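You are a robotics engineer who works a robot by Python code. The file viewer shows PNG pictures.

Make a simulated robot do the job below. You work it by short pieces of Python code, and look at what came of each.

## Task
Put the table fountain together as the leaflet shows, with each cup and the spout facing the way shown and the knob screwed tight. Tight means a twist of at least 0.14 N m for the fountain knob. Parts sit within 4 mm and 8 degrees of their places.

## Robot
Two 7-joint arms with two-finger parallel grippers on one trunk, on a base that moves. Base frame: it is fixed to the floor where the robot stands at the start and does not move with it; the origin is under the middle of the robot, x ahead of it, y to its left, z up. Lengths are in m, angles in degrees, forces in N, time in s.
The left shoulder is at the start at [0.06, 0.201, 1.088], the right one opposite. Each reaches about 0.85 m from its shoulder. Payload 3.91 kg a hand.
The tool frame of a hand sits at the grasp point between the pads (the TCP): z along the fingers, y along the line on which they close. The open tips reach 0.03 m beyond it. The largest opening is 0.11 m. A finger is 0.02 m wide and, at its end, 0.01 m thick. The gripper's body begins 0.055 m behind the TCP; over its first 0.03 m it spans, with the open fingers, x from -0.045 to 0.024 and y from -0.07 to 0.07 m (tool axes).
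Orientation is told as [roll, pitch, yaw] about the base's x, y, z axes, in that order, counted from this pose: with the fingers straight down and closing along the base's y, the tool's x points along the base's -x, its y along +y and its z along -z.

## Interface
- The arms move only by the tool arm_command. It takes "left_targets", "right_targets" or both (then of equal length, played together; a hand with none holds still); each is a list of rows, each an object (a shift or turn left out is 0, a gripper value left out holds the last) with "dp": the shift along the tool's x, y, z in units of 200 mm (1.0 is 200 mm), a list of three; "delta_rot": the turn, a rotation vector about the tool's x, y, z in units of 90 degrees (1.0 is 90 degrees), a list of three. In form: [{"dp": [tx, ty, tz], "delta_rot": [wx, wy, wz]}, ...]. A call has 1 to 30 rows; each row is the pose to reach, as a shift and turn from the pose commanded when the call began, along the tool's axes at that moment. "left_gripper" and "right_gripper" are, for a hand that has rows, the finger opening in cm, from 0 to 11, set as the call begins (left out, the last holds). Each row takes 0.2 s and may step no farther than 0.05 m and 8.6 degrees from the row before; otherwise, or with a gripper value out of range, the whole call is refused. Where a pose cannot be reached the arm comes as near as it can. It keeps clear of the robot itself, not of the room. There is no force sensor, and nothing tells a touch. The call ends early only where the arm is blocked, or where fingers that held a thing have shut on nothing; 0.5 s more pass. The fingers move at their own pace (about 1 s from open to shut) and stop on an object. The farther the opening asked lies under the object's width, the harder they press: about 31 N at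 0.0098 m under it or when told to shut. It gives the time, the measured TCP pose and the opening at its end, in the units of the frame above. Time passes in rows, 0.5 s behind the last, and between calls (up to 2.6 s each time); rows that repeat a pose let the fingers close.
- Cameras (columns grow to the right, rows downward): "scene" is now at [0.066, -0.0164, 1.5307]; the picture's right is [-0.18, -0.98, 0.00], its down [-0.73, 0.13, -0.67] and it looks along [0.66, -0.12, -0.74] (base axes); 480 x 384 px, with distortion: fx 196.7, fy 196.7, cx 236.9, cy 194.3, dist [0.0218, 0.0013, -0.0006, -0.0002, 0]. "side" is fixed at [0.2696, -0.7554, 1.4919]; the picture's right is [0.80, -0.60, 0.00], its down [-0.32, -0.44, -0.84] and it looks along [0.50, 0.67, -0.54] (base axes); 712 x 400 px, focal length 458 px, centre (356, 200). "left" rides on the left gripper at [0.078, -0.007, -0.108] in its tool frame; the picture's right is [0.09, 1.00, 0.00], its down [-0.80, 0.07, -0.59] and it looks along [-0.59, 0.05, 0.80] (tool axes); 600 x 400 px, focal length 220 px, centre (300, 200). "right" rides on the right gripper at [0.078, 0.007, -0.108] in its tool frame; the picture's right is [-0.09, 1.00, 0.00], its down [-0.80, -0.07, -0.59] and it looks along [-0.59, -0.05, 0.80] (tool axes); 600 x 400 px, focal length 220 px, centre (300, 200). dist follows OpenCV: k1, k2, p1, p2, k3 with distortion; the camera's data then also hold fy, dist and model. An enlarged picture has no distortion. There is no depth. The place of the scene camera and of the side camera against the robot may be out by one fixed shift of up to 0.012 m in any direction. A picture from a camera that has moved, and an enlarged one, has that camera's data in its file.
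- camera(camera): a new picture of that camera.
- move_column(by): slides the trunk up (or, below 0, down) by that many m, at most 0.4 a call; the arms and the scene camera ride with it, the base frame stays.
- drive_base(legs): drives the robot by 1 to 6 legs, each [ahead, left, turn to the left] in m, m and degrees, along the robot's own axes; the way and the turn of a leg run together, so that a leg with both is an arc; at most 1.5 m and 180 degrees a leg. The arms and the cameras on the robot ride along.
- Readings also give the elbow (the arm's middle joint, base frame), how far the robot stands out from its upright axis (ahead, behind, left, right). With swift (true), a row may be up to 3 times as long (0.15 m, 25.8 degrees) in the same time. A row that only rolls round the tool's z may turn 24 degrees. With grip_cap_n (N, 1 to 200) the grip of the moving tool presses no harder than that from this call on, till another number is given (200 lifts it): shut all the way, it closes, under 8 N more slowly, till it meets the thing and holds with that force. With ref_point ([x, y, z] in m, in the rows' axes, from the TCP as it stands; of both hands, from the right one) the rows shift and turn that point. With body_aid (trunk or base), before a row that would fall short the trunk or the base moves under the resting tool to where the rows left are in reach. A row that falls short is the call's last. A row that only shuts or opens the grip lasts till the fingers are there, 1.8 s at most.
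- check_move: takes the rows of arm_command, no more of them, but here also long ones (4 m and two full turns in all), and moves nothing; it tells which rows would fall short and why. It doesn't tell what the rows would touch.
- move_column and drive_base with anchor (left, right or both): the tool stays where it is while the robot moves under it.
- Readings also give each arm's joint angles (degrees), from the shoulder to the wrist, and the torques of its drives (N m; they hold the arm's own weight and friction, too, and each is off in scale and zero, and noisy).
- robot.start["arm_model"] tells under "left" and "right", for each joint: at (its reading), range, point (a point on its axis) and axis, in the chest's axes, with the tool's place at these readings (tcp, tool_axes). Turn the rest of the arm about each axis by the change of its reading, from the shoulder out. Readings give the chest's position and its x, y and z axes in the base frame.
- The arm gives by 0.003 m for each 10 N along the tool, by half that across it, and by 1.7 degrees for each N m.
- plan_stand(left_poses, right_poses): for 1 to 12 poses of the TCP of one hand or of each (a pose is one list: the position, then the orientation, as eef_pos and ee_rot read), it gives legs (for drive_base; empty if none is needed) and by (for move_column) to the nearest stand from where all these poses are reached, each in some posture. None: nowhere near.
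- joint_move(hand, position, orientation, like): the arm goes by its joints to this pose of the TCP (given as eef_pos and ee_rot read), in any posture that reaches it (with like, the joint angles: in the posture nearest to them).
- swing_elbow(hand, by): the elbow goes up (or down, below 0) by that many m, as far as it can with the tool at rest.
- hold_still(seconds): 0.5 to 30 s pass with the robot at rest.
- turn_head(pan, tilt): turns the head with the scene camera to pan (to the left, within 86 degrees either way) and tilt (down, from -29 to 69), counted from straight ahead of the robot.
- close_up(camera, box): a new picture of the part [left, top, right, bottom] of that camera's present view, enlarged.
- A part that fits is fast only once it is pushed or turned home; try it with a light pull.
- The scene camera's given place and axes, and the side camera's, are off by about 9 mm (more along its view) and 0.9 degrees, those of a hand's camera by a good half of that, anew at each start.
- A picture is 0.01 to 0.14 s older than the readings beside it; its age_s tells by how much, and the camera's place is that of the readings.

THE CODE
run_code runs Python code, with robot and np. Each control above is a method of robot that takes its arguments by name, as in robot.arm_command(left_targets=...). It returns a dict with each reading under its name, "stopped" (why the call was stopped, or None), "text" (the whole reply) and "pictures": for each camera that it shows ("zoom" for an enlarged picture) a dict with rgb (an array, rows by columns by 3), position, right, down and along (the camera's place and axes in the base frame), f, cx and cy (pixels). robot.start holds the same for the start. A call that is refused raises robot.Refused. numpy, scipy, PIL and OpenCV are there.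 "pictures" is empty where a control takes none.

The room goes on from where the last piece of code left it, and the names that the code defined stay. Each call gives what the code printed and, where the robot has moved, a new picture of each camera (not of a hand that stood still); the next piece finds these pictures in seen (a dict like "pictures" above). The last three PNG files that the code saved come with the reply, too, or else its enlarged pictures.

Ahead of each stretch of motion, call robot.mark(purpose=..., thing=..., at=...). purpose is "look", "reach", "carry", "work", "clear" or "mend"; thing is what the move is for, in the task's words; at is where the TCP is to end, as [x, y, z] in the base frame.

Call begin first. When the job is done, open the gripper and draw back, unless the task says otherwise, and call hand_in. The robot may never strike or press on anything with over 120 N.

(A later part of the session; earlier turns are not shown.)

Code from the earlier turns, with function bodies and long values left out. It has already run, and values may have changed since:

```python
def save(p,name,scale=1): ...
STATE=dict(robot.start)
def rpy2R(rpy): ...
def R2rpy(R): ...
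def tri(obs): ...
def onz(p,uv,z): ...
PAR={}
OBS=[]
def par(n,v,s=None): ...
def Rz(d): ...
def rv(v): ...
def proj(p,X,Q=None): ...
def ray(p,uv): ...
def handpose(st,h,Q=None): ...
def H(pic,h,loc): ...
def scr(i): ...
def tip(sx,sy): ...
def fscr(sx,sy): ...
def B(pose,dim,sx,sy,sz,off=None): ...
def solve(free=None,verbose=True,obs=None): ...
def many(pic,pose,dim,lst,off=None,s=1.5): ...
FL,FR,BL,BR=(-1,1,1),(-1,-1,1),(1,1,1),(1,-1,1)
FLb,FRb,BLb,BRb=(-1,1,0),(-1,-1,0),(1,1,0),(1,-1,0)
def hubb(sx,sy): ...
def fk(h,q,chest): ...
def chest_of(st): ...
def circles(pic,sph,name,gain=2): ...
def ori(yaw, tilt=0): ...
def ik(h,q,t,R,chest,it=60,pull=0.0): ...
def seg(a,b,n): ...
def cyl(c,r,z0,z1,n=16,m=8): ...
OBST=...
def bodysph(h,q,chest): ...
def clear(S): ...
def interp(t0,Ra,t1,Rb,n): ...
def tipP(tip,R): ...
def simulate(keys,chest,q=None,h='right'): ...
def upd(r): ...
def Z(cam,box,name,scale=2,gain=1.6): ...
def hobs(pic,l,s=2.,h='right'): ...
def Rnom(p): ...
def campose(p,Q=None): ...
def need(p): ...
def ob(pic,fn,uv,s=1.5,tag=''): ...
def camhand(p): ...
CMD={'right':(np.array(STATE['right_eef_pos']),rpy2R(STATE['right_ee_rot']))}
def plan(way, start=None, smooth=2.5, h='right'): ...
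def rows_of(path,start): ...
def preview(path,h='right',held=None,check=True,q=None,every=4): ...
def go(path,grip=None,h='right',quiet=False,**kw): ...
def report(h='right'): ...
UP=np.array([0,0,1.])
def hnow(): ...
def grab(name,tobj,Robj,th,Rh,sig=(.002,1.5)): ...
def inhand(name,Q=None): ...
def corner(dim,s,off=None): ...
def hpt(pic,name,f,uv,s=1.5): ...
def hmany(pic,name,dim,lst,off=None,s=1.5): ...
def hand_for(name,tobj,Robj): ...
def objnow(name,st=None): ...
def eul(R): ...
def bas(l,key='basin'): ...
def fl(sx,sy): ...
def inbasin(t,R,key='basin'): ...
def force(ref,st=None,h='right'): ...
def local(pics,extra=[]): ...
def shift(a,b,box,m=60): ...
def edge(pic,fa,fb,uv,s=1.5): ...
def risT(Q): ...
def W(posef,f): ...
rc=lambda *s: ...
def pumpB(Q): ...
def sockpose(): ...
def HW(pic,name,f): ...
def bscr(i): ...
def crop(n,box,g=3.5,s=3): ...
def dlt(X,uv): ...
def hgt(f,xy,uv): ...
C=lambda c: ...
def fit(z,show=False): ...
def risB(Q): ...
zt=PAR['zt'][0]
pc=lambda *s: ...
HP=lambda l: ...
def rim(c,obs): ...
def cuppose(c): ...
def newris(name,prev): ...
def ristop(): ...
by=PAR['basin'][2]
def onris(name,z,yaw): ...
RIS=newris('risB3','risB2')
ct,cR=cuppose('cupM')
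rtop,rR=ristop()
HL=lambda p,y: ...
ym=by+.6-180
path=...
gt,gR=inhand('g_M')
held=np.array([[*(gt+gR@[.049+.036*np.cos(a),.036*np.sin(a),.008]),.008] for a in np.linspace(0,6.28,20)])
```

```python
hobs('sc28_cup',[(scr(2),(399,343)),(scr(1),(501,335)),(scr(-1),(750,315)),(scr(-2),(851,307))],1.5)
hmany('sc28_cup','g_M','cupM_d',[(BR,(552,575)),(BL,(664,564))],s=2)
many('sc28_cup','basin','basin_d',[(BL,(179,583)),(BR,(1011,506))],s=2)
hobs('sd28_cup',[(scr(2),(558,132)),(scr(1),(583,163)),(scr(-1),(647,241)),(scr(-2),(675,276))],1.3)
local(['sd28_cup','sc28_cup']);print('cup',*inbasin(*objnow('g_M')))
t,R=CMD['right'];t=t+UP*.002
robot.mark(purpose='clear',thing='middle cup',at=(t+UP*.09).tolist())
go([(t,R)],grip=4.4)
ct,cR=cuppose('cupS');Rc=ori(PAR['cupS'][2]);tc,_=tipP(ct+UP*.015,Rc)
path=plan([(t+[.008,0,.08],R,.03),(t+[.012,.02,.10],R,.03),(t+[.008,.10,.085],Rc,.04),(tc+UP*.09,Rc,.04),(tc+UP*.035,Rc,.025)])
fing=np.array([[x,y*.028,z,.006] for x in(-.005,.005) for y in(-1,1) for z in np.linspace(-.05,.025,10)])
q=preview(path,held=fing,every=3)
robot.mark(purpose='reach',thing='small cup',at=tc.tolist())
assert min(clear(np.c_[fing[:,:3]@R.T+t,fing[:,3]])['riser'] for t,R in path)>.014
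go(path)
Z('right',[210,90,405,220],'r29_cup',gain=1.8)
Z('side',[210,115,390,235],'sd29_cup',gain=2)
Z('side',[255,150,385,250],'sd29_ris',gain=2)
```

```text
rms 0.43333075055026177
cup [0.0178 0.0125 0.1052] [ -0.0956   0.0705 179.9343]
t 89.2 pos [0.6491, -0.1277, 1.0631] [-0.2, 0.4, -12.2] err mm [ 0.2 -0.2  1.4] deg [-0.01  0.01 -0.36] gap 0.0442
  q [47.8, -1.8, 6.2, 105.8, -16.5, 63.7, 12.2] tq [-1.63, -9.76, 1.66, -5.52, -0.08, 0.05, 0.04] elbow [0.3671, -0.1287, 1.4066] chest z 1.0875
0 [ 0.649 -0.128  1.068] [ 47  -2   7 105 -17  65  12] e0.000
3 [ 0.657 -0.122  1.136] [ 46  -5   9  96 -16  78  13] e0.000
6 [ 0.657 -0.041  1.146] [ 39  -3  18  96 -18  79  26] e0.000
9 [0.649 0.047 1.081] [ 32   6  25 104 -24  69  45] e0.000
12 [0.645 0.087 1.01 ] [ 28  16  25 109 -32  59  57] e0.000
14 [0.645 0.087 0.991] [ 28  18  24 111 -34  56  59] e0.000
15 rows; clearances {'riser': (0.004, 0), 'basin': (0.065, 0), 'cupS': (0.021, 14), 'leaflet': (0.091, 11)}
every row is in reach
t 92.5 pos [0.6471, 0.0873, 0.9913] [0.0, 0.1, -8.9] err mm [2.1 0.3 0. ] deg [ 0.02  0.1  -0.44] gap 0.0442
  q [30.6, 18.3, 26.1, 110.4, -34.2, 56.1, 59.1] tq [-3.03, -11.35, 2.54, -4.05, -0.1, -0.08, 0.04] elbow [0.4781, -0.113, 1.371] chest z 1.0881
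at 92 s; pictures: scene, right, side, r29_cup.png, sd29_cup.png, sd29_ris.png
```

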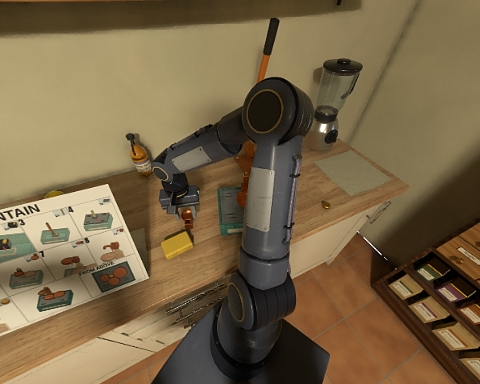

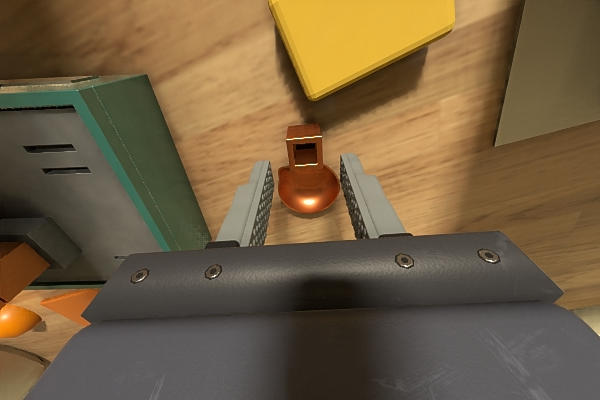

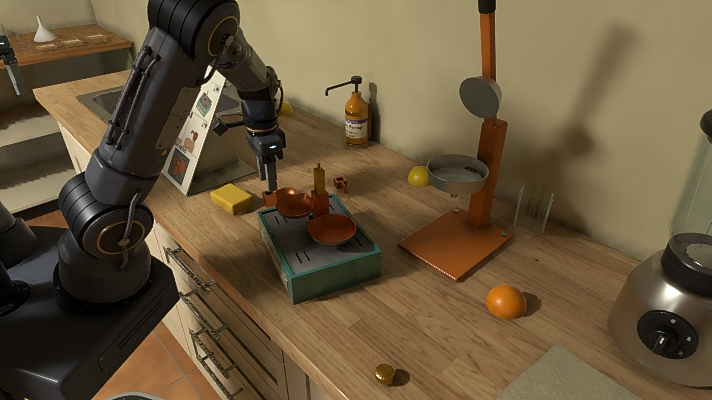

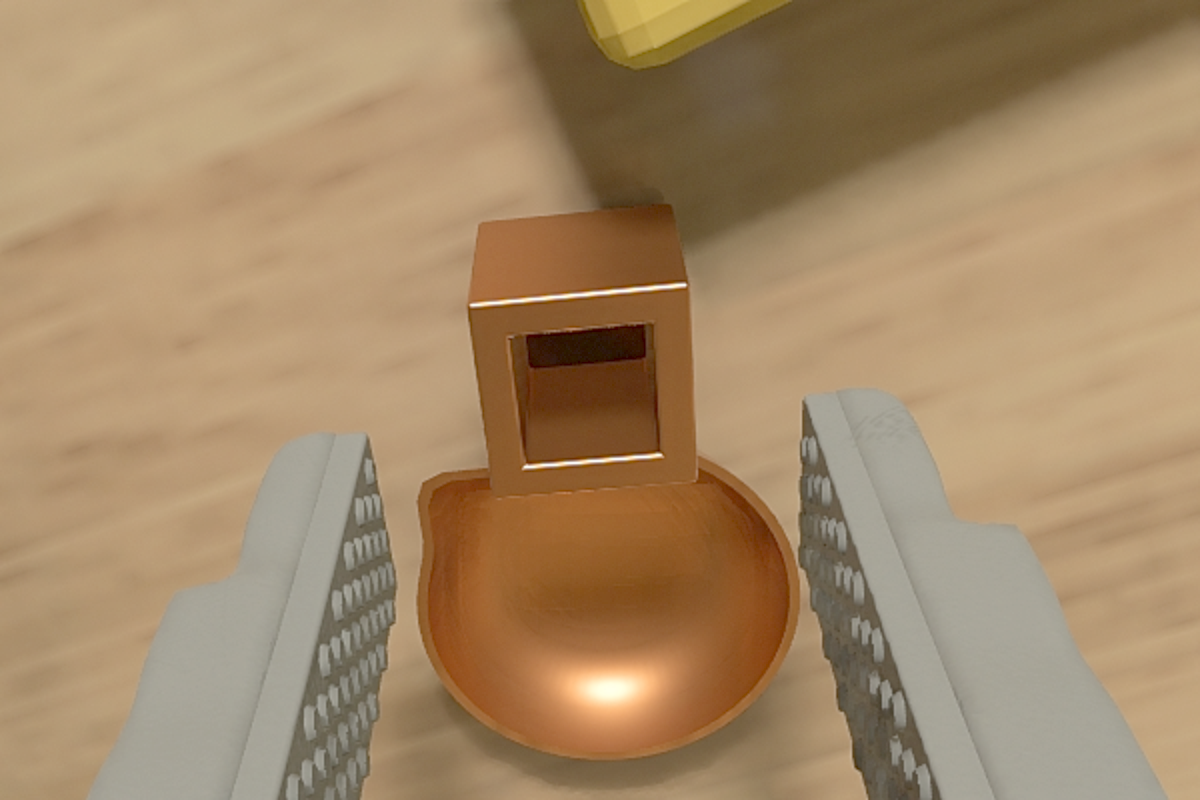

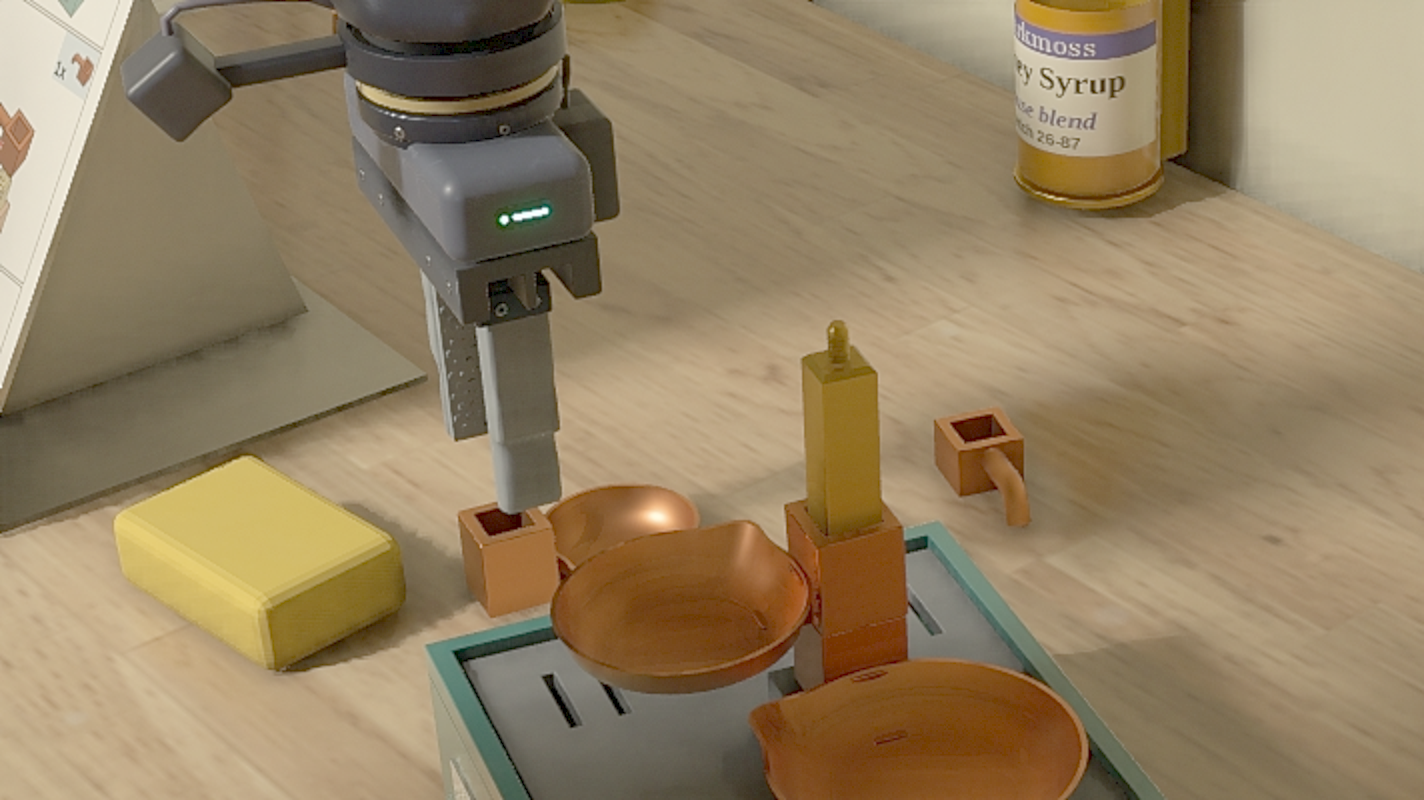

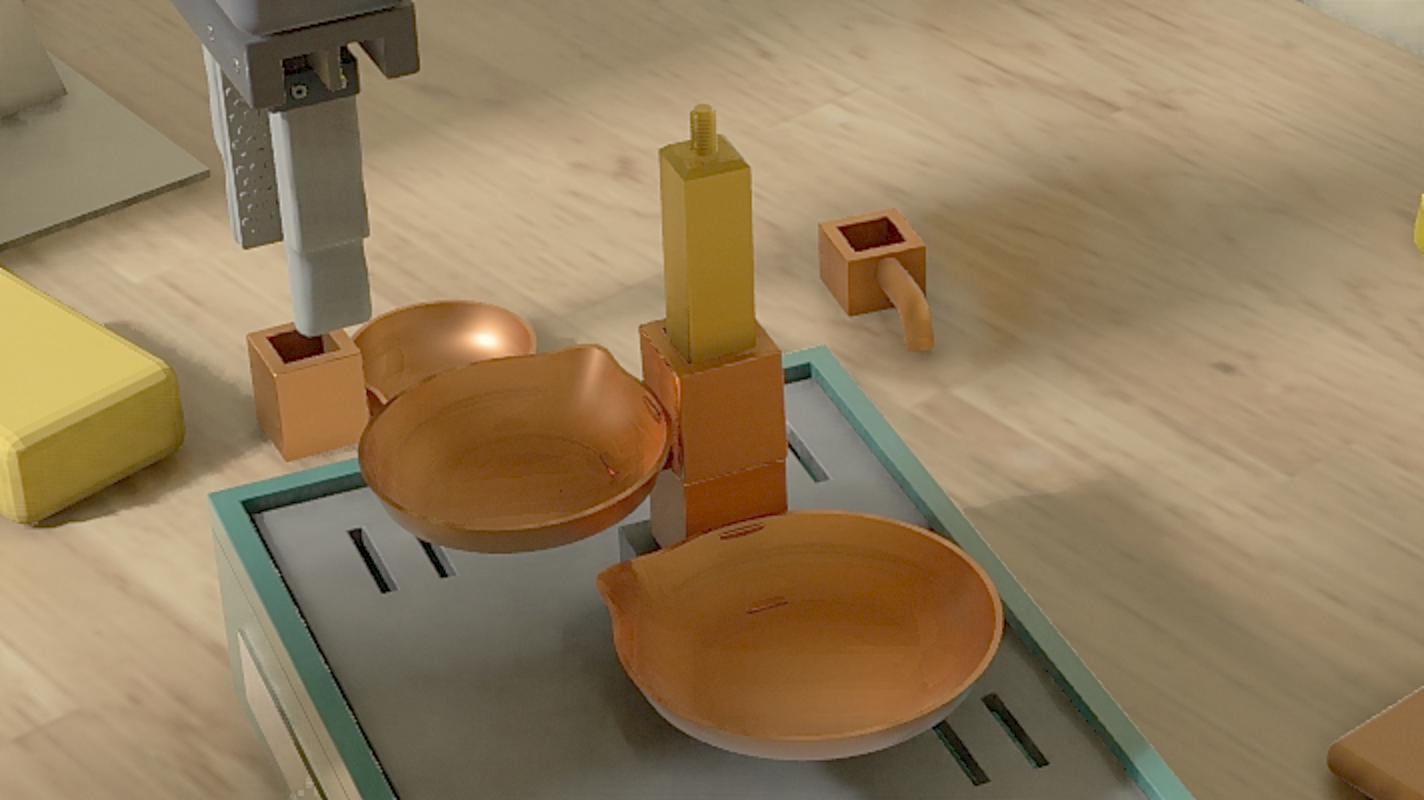

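```python
many('r29_cup','cupS','cupS_d',[(FRb,(480,222)),(FLb,(671,204)),(FR,(467,306)),(FL,(689,285)),(BR,(493,499)),(BL,(698,482))],s=2)
hobs('sd29_cup',[(tip(1,1),(455,442)),(fscr(1,-1),(501,310))],1.5)
solve(['h_right_92.5','cupS','cupS_d']);CMD['right']=hnow()
RIS=newris('risB4','risB3')
for c,uv in [((-1,1,1),(658,150)),((-1,-1,1),(684,180)),((1,-1,1),(751,166))]: ob('sd29_ris',W(RIS,rc(*c)),uv,1.2)
solve(['risB4'],obs=OBS[-3:]);print(inbasin(*ristop()),shift('sd25_ris','sd29_ris',(650,95,760,200)))
ct,cR=cuppose('cupS');Rc=ori(PAR['cupS'][2]);tc,_=tipP(ct+cR@[-.0008,0,.015],Rc)
go(plan([(tc,Rc,.016)],smooth=2))
go([CMD['right']],grip=0)
Z('right',[210,110,405,240],'r30_cup',gain=1.8)
Z('side',[210,135,360,220],'sd30_cup',gain=2)
```

```text
cupS [ 0.6449  0.087  -8.5624] +- [0.0001 0.0001 0.2571]
cupS_d [0.0127 0.029 ] +- [0.0001 0.0002]
rms 0.5839043603226252
  bad sd18_plate [270. 296.] [ 2.5183 -3.346 ]
  bad sd18_plate [649. 348.] [-0.7578  4.029 ]
true hand [0.6468 0.0867 0.9912] [-0.0679  0.0372 -8.8862] minus cmd mm [ 1.9 -0.3 -0.1] [-0.06  0.05 -0.43]
risB4 [0.0162 0.0129 0.0243 0.3615 0.5554 0.9802] +- [0.0004 0.0004 0.0001 0.1828 0.1587 0.937 ]
rms 0.3652256924895075
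(array([0.0178, 0.0119, 0.1819]), array([0.3662, 0.5523, 0.982 ])) [-0.66 -0.84  0.98]
t 93.7 pos [0.6439, 0.0882, 0.9568] [0.0, 0.2, -8.5] err mm [-0.3  1.   0.5] deg [0.03 0.2  0.06] gap 0.0442
  q [30.1, 22.2, 23.7, 112.7, -38.1, 50.6, 61.7] tq [-3.2, -11.92, 2.81, -3.65, -0.08, -0.07, 0.04] elbow [0.5025, -0.107, 1.3603] chest z 1.0881
t 94.7 pos [0.6438, 0.0879, 0.9571] [-0.1, -0.2, -8.4] err mm [-0.4  0.7  0.8] deg [-0.13 -0.18  0.16] gap 0.025
  q [29.9, 22.1, 23.5, 112.9, -38.5, 50.5, 62.1] tq [-3.25, -12.04, 2.94, -4.02, -0.03, 0.02, 0.0] elbow [0.5025, -0.107, 1.3603] chest z 1.0881
at 95 s; pictures: scene, right, side, r30_cup.png, sd30_cup.png
```

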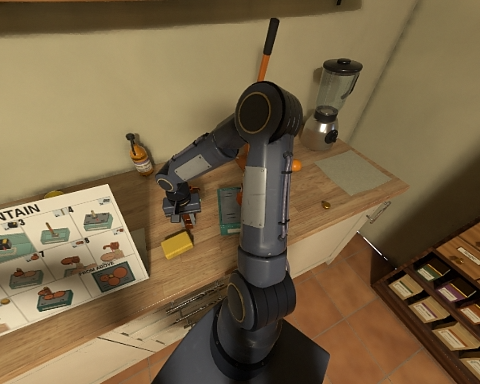

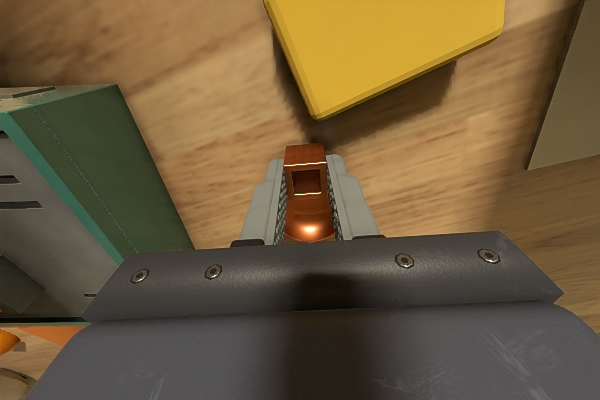

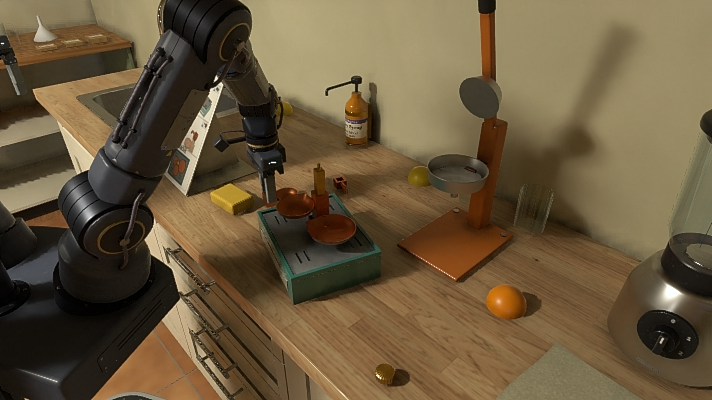

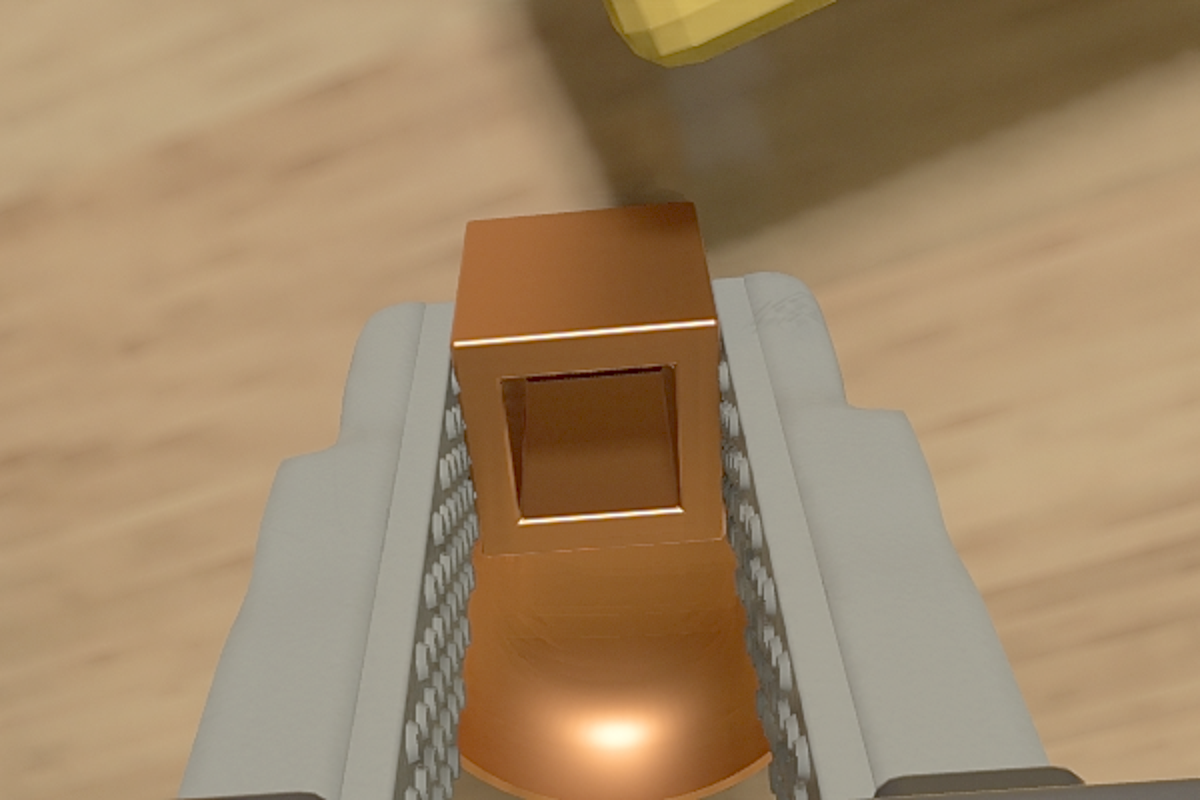

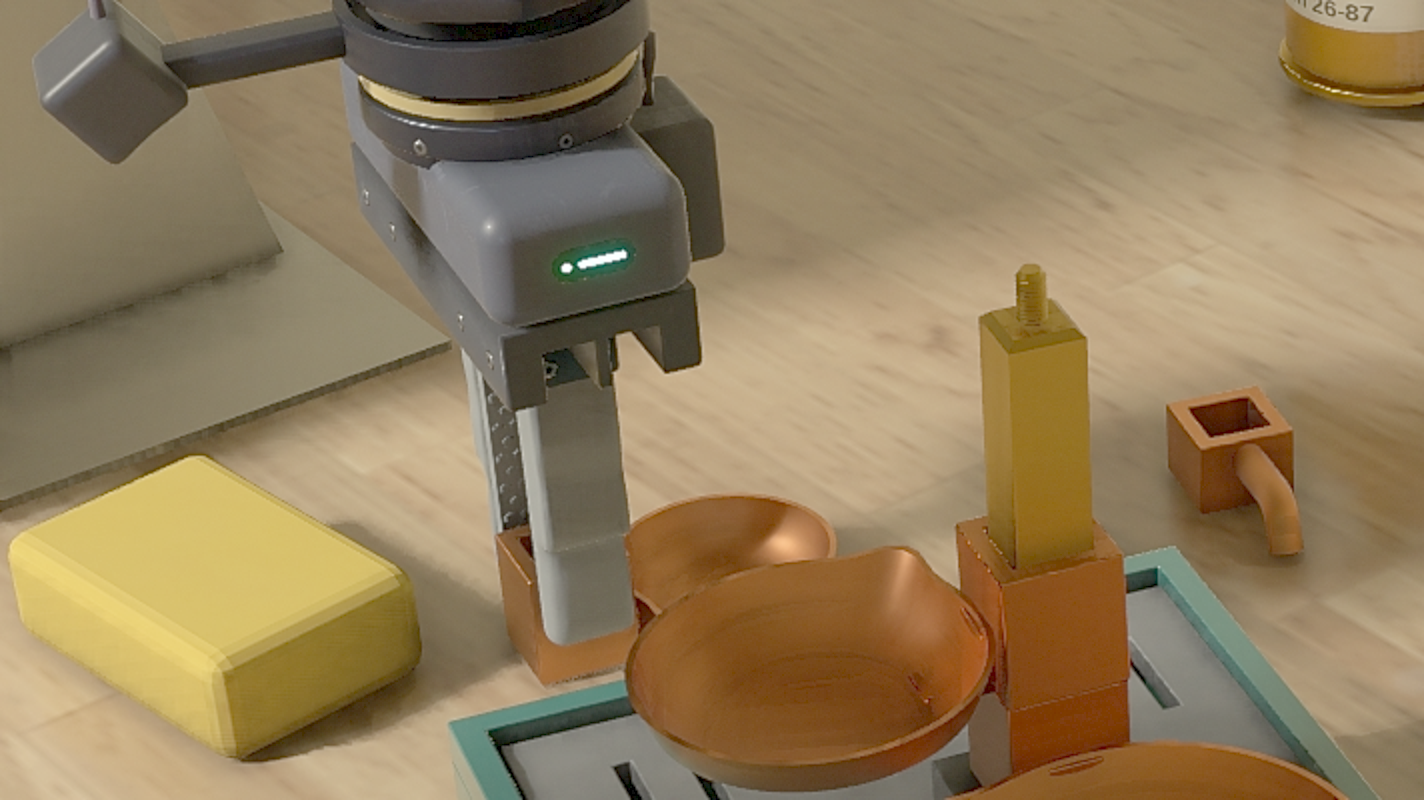

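```python
grab('g_S',ct,cR,np.array(STATE['right_eef_pos']),rpy2R(STATE['right_ee_rot']),sig=(.001,.4))
hmany('r30_cup','g_S','cupS_d',[(FRb,(468,221)),(FLb,(694,201)),(FR,(450,345)),(FL,(718,322)),(BR,(483,557)),(BL,(725,539))],s=2)
hobs('sd30_cup',[(scr(2),(366,198)),(scr(1),(392,232)),(scr(-1),(460,321)),(scr(-2),(490,359))],1.5)
hmany('sd30_cup','g_S','cupS_d',[(FL,(496,535)),(FRb,(543,686))])
local(['r30_cup','sd30_cup'],['g_S'])
rtop,rR=ristop();HL=lambda p,y:hand_for('g_S',p,Rz(y));ys=by+.6+90
path=plan([(*HL(ct+[.003,0,.05],-5),.025),(*HL([.65,.01,1.135],42),.04),(*HL([*rtop[:2],1.13],ys),.03),(*HL(rtop+UP*.009,ys),.01)])
gt,gR=inhand('g_S');held=np.array([[*(gt+gR@[.041+.028*np.cos(a),.028*np.sin(a),.008]),.008] for a in np.linspace(0,6.28,20)])
preview(path[:-3],held=held,every=5)
robot.mark(purpose='carry',thing='small cup',at=HL(np.r_[rtop[:2],zt+.134],ys)[0].tolist())
go(path)
Z('right',[210,80,405,210],'r31_cup',gain=1.8)
Z('side',[245,95,395,205],'sd31_cup',gain=2)
Z('scene',[205,135,285,199],'sc31_cup',scale=2.5,gain=2.2)
```

```text
g_S [-0.0008  0.      0.0455 -0.0571  0.154  -0.1987] +- [0.0002 0.0001 0.0003 0.2811 0.2931 0.2693]
rms 0.6939176039763251
0 [0.644 0.087 0.962] [ 30  22  24 112 -38  51  62] e0.000
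5 [0.648 0.052 1.085] [ 37   6  31 104 -25  70  22] e0.000
10 [ 0.649 -0.042  1.179] [ 44  -6  23  93 -17  84 -40] e0.000
14 [ 0.65  -0.129  1.165] [ 49  -7  11  93 -14  82 -80] e0.000
15 rows; clearances {'leaflet': (0.093, 2), 'cupS': (-0.007, 0), 'basin': (0.066, 0), 'riser': (0.017, 14)}
every row is in reach
t 98.6 pos [0.6495, -0.1296, 1.147] [-0.4, -0.3, 78.7] err mm [-0.2 -0.4 -0.6] deg [-0.1  -0.23 -0.01] gap 0.025
  q [44.7, -7.0, 6.3, 95.8, -14.8, 78.3, -80.1] tq [-1.51, -8.89, 1.63, -5.82, -0.08, -0.1, 0.06] elbow [0.3374, -0.1226, 1.4111] chest z 1.0881
at 99 s; pictures: scene, right, side, r31_cup.png, sd31_cup.png, sc31_cup.png
```

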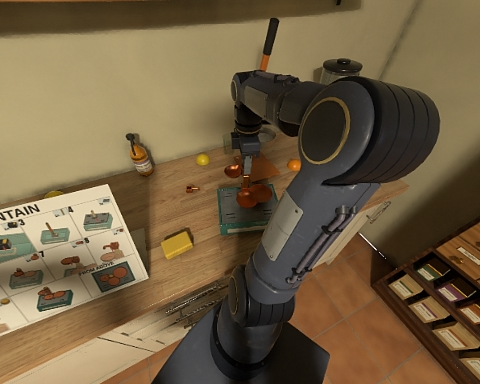

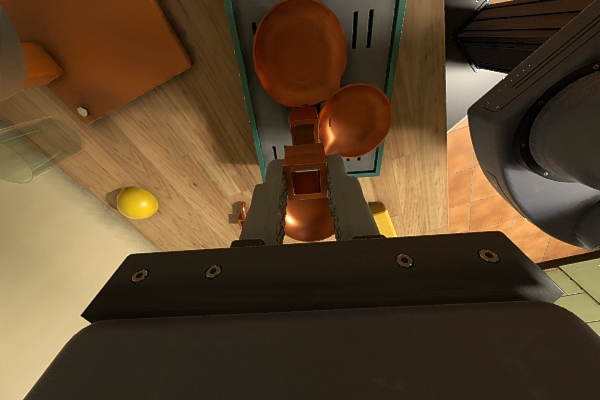

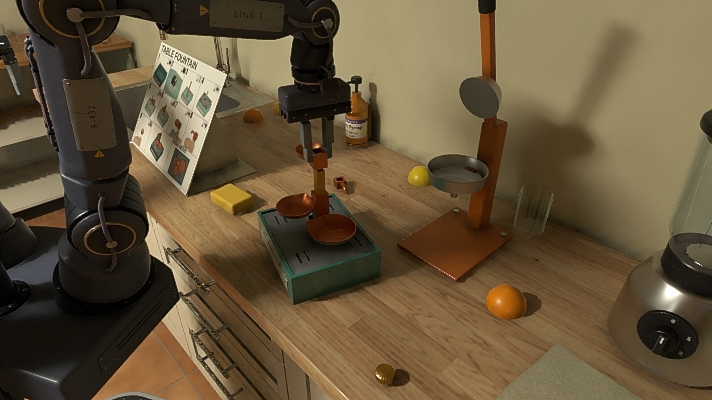

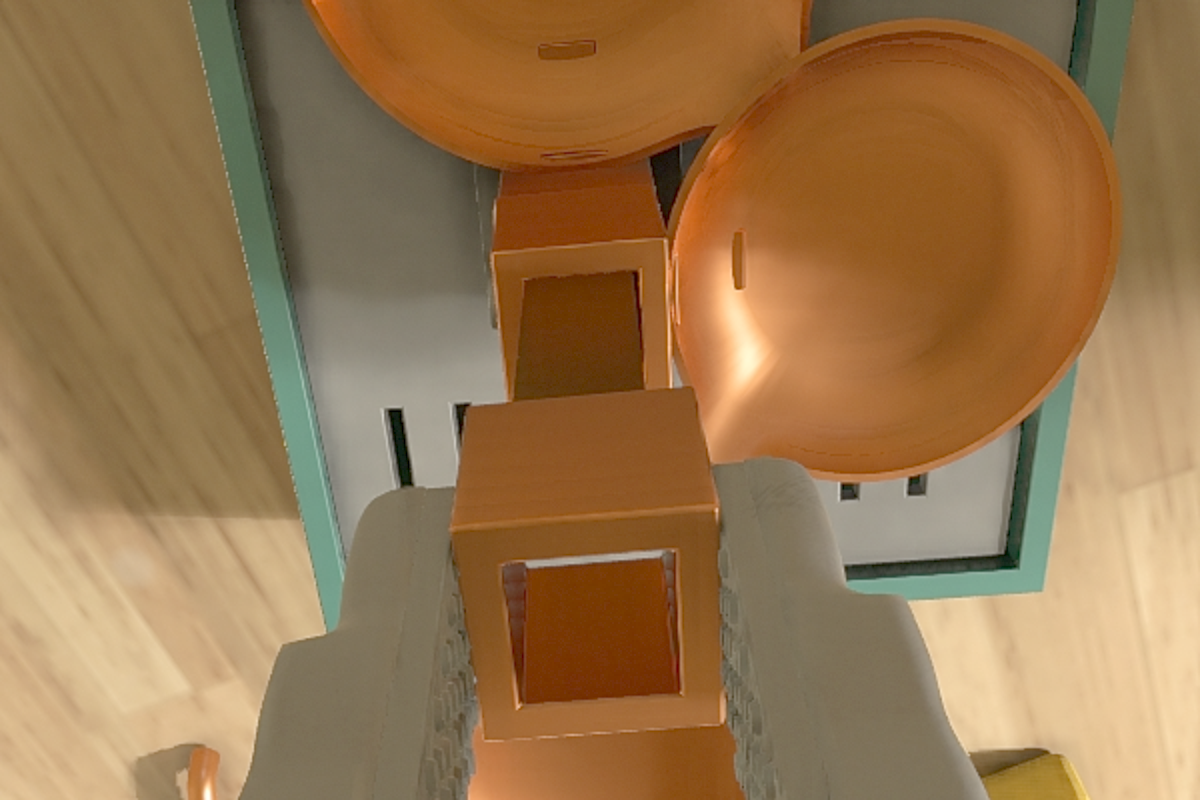

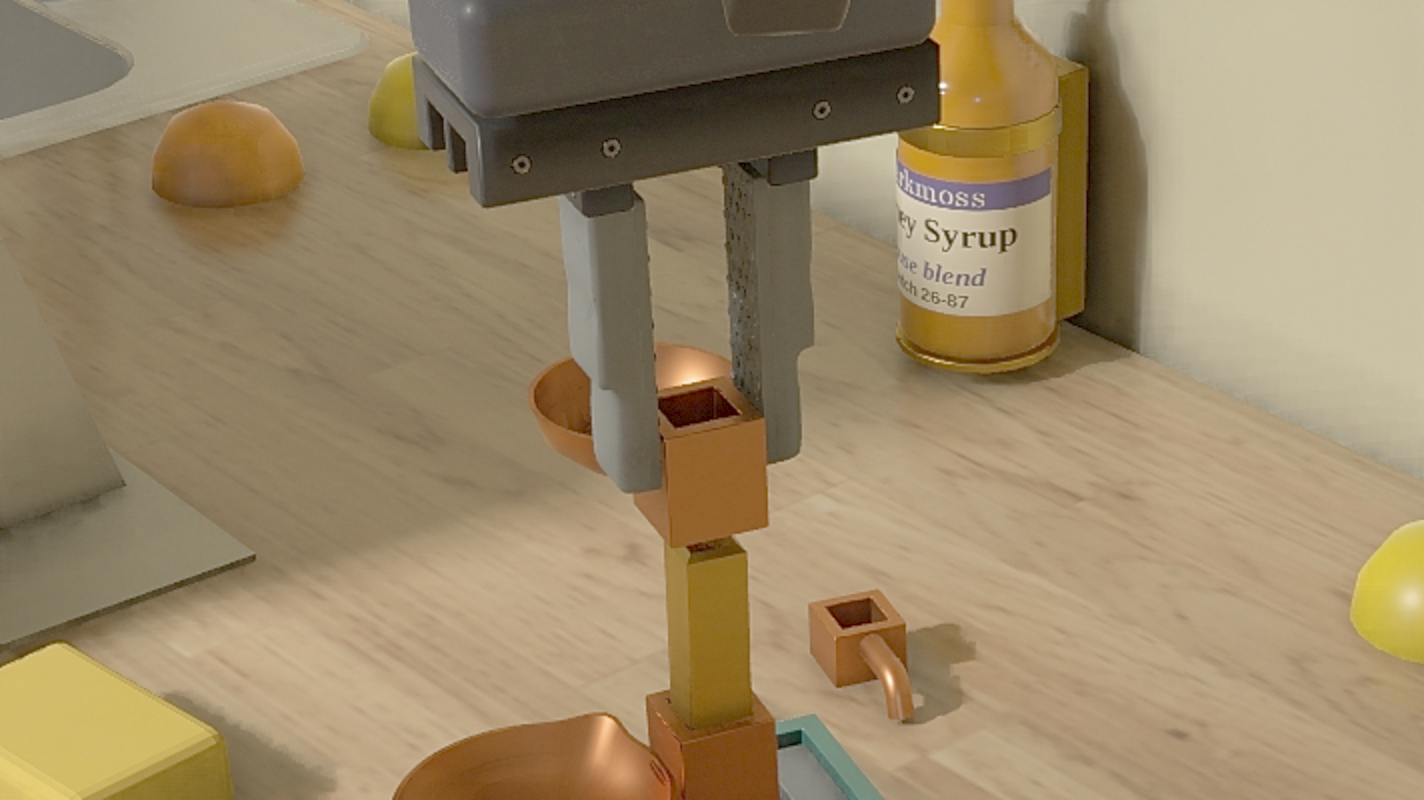

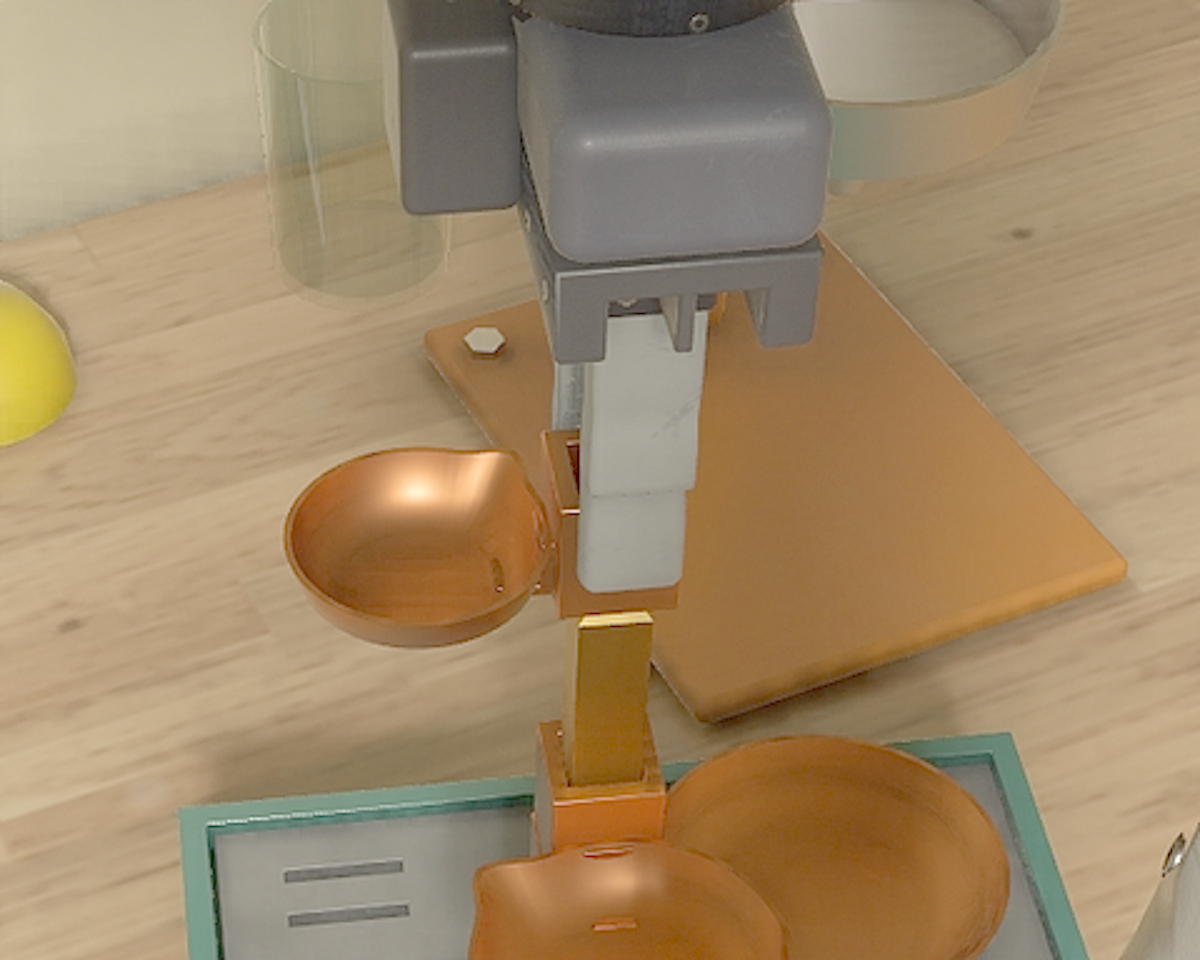

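```python
OBST.pop('cupS')
hmany('sd31_cup','g_S','cupS_d',[(FLb,(669,548)),(FRb,(768,526)),(FL,(665,439)),(FR,(765,418)),(BLb,(635,507))])
hobs('sd31_cup',[(scr(2),(521,164)),(scr(1),(612,148)),(scr(-1),(823,110)),(scr(-2),(906,95))],1.3)
hmany('sc31_cup','g_S','cupS_d',[(BLb,(559,619)),(FLb,(676,608)),(BR,(542,432))],s=2)
many('sc31_cup','basin','basin_d',[(BL,(178,809)),(BR,(1010,732))],s=2)
for c,uv in [((-1,1,1),(578,630)),((-1,-1,1),(653,623))]: ob('sc31_cup',W(RIS,rc(*c)),uv,1.5)
many('r31_cup','basin','basin_d',[(FL,(1042,591))],s=2)
local(['r31_cup','sd31_cup','sc31_cup','r30_cup'],['g_S']);CMD['right']=hnow();a=inbasin(*objnow('g_S'));b=inbasin(*ristop());print('cup',*a,'riser',*b)
assert np.linalg.norm((a[0]-b[0])[:2])<.0025
ref=dict(STATE)
go(plan([(*onris('g_S',.178,90.3),.005),(*onris('g_S',.143,90),.012),(*onris('g_S',.1328,89.9),.005)],smooth=1.5));print(force(ref))
Z('side',[245,115,395,225],'sd32_cup',gain=2)
Z('scene',[205,140,285,204],'sc32_cup',scale=2.5,gain=2.2)
```

```text
g_S [-0.0007  0.0001  0.0453 -0.0909  0.2358 -0.12  ] +- [0.0002 0.0001 0.0003 0.2497 0.2791 0.2484]
rms 0.8078892716002402
  bad sd31_cup [635. 507.] [-0.5296 -4.2473]
true hand [ 0.649  -0.1291  1.1469] [-0.3296 -0.3179 78.702 ] minus cmd mm [-0.6  0.1 -0.8] [-0.07 -0.16 -0.01]
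cup [0.0172 0.0118 0.1903] [-0.1395  0.1181 90.5088] riser [0.0178 0.0119 0.1819] [0.3662 0.5523 0.982 ]
t 100.6 pos [0.6494, -0.1289, 1.0907] [-0.4, -0.4, 78.7] err mm [ 0.1 -0.1  1.3] deg [-0.08 -0.2   0.31] gap 0.025
  q [45.3, -4.2, 4.5, 103.0, -15.5, 68.1, -79.6] tq [-1.16, -7.54, 1.13, -4.54, -0.18, -0.1, 0.05] elbow [0.3596, -0.1262, 1.4113] chest z 1.0876
[0.  0.5 4.5]
at 101 s; pictures: scene, right, side, sd32_cup.png, sc32_cup.png
```

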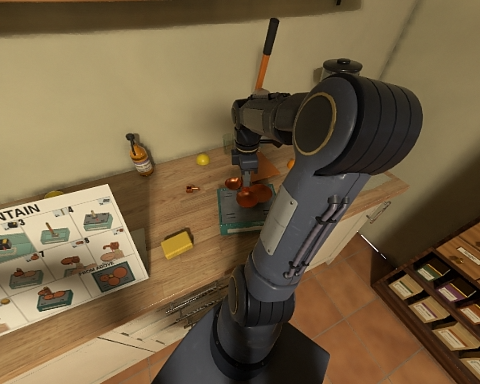

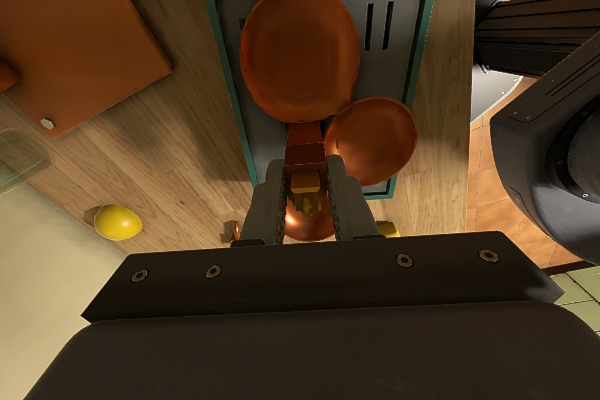

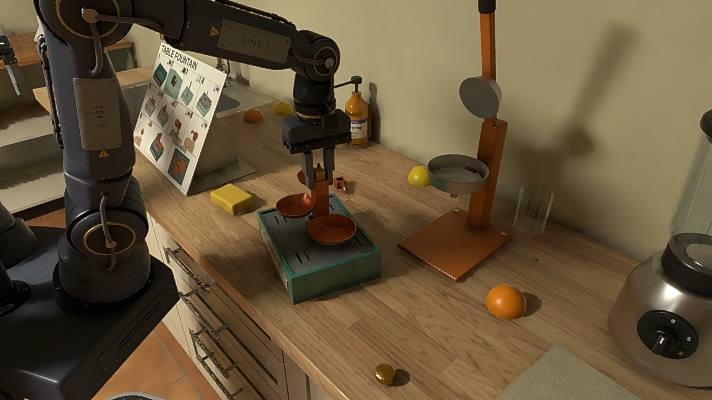

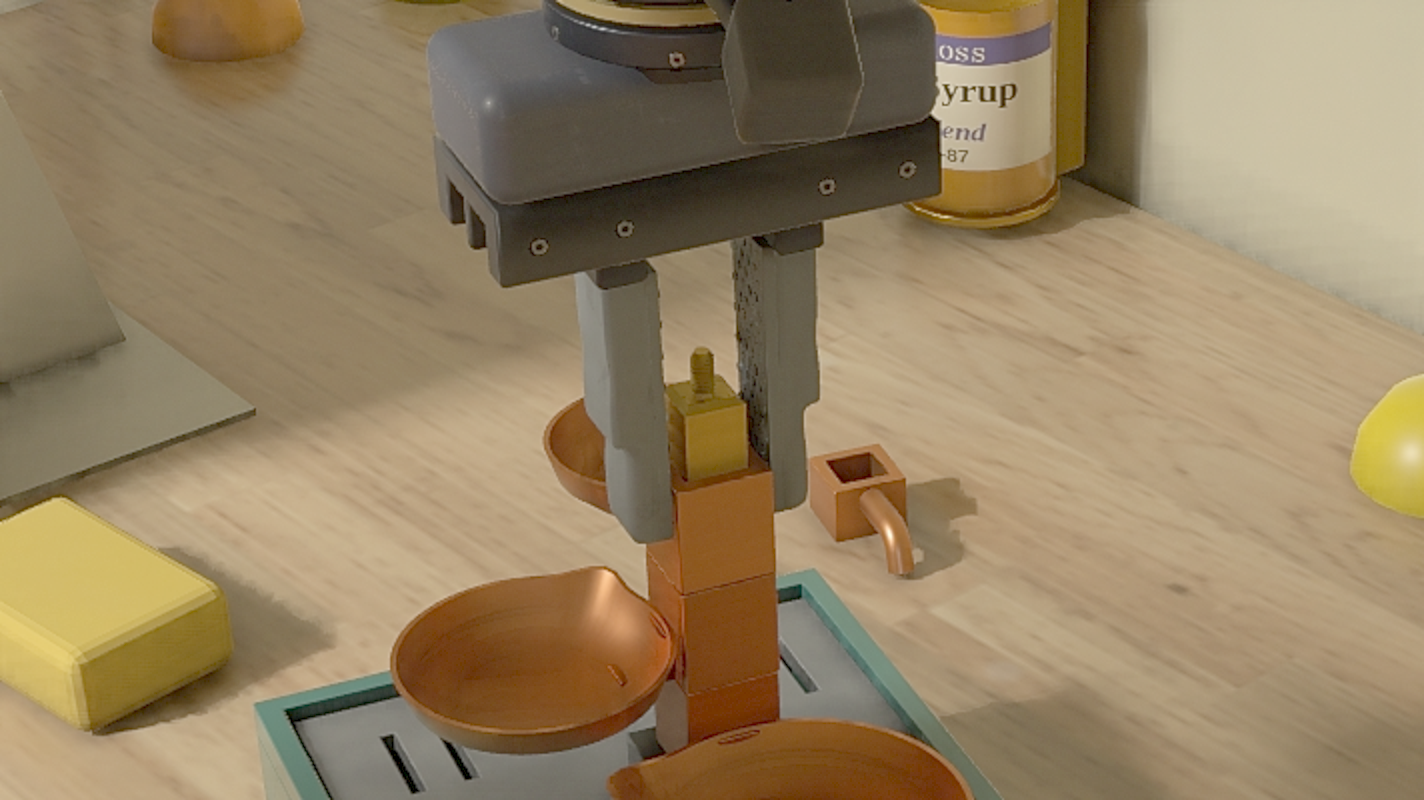

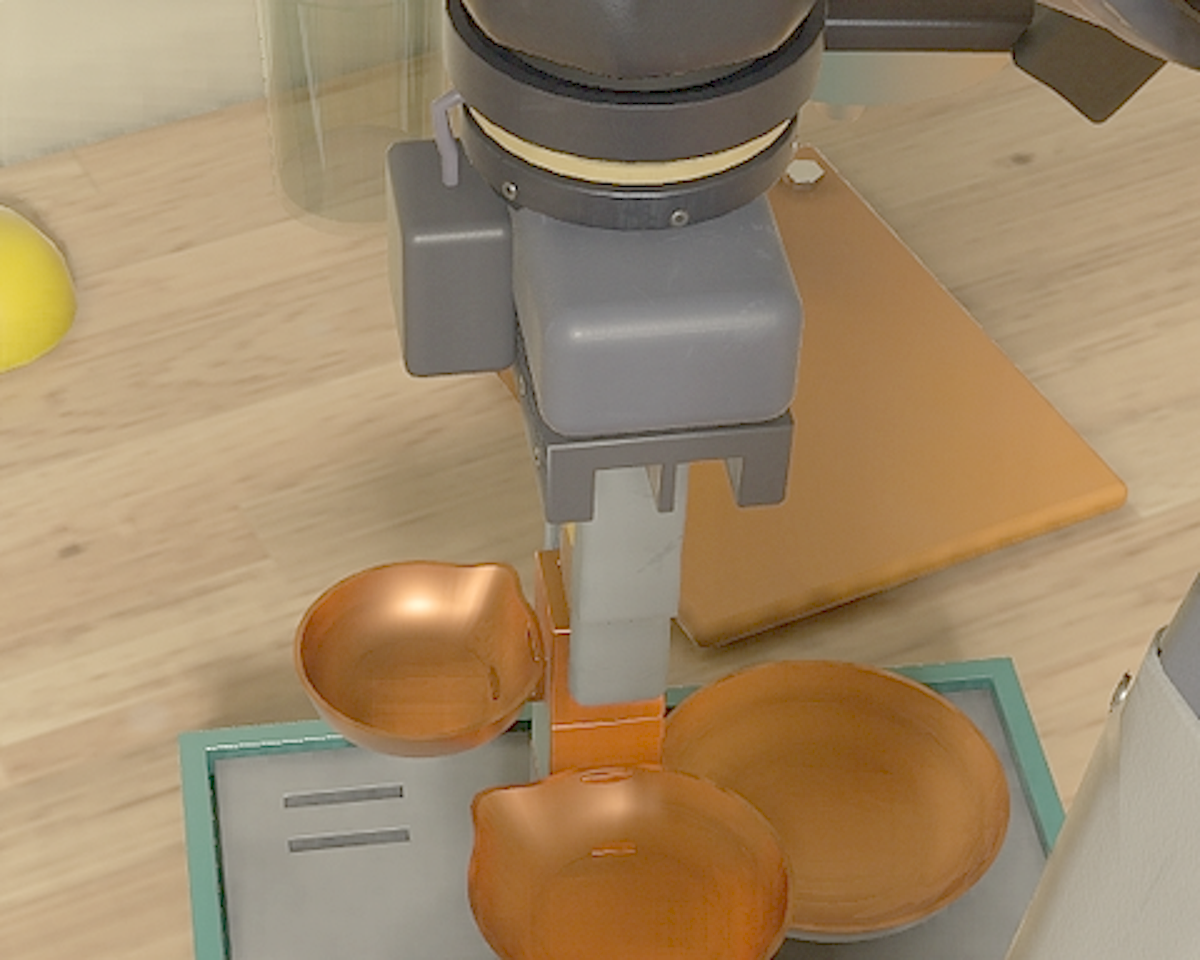

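```python
t,R=CMD['right'];t=t+UP*.001
robot.mark(purpose='clear',thing='small cup',at=(t+UP*.06).tolist())
go([(t,R)],grip=4.4)
ct,cR=cuppose('spout');Rc=ori(PAR['spout'][2]+180);tc,_=tipP(ct+UP*.004,Rc)
OBST['cups']=np.r_[cyl(bas([.017,.013+.041,0]),.028,zt+.134,zt+.15,m=3),cyl(bas([.017-.049,.013,0]),.036,zt+.105,zt+.12,m=3),cyl(bas([.017,.013-.057,0]),.044,zt+.075,zt+.09,m=3)]
path=plan([(t+UP*.062,R,.025),(t+[.06,.05,.07],R,.035),(tc+[-.02,-.02,.11],Rc,.04),(tc+UP*.035,Rc,.025)])
q=preview(path,held=fing,every=4)
robot.mark(purpose='reach',thing='spout',at=tc.tolist())
assert min(clear(np.c_[fing[:,:3]@R.T+t,fing[:,3]])['riser'] for t,R in path)>.014
go(path)
Z('right',[210,70,405,200],'r33_cup',gain=1.8)
Z('side',[255,110,425,220],'sd33_cup',gain=2)
Z('side',[255,150,385,250],'sd33_ris',gain=2)
```

```text
t 101.4 pos [0.6504, -0.1297, 1.0915] [0.1, -0.4, 78.6] err mm [ 1.1 -0.9  1.1] deg [0.02 0.29 0.21] gap 0.0438
  q [45.3, -3.8, 4.4, 102.6, -15.4, 68.6, -79.8] tq [-1.33, -8.91, 1.56, -5.76, -0.03, 0.02, 0.03] elbow [0.3569, -0.1276, 1.4125] chest z 1.0875
0 [ 0.649 -0.129  1.096] [ 45  -4   5 102 -15  69 -79] e0.000
4 [ 0.683 -0.1    1.157] [ 41  -1  10  89 -17  81 -73] e0.000
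8 [ 0.77  -0.003  1.09 ] [ 32  20  15  79 -25  77 -55] e0.000
12 [0.816 0.05  0.999] [ 29  35  14  73 -29  69 -48] e0.000
14 [0.821 0.055 0.98 ] [ 29  37  13  72 -30  67 -48] e0.000
15 rows; clearances {'riser': (0.02, 3), 'basin': (0.094, 0), 'cups': (0.015, 0)}
every row is in reach
t 104.8 pos [0.8208, 0.0552, 0.9806] [0.1, 0.3, 76.3] err mm [0.1 0.5 0.3] deg [-0.27  0.17  0.42] gap 0.0438
  q [30.6, 37.4, 16.7, 72.3, -31.6, 68.3, -47.1] tq [-4.92, -17.26, 2.81, -4.79, -0.15, -0.08, 0.06] elbow [0.5654, -0.0875, 1.3048] chest z 1.0879
at 105 s; pictures: scene, right, side, r33_cup.png, sd33_cup.png, sd33_ris.png
```

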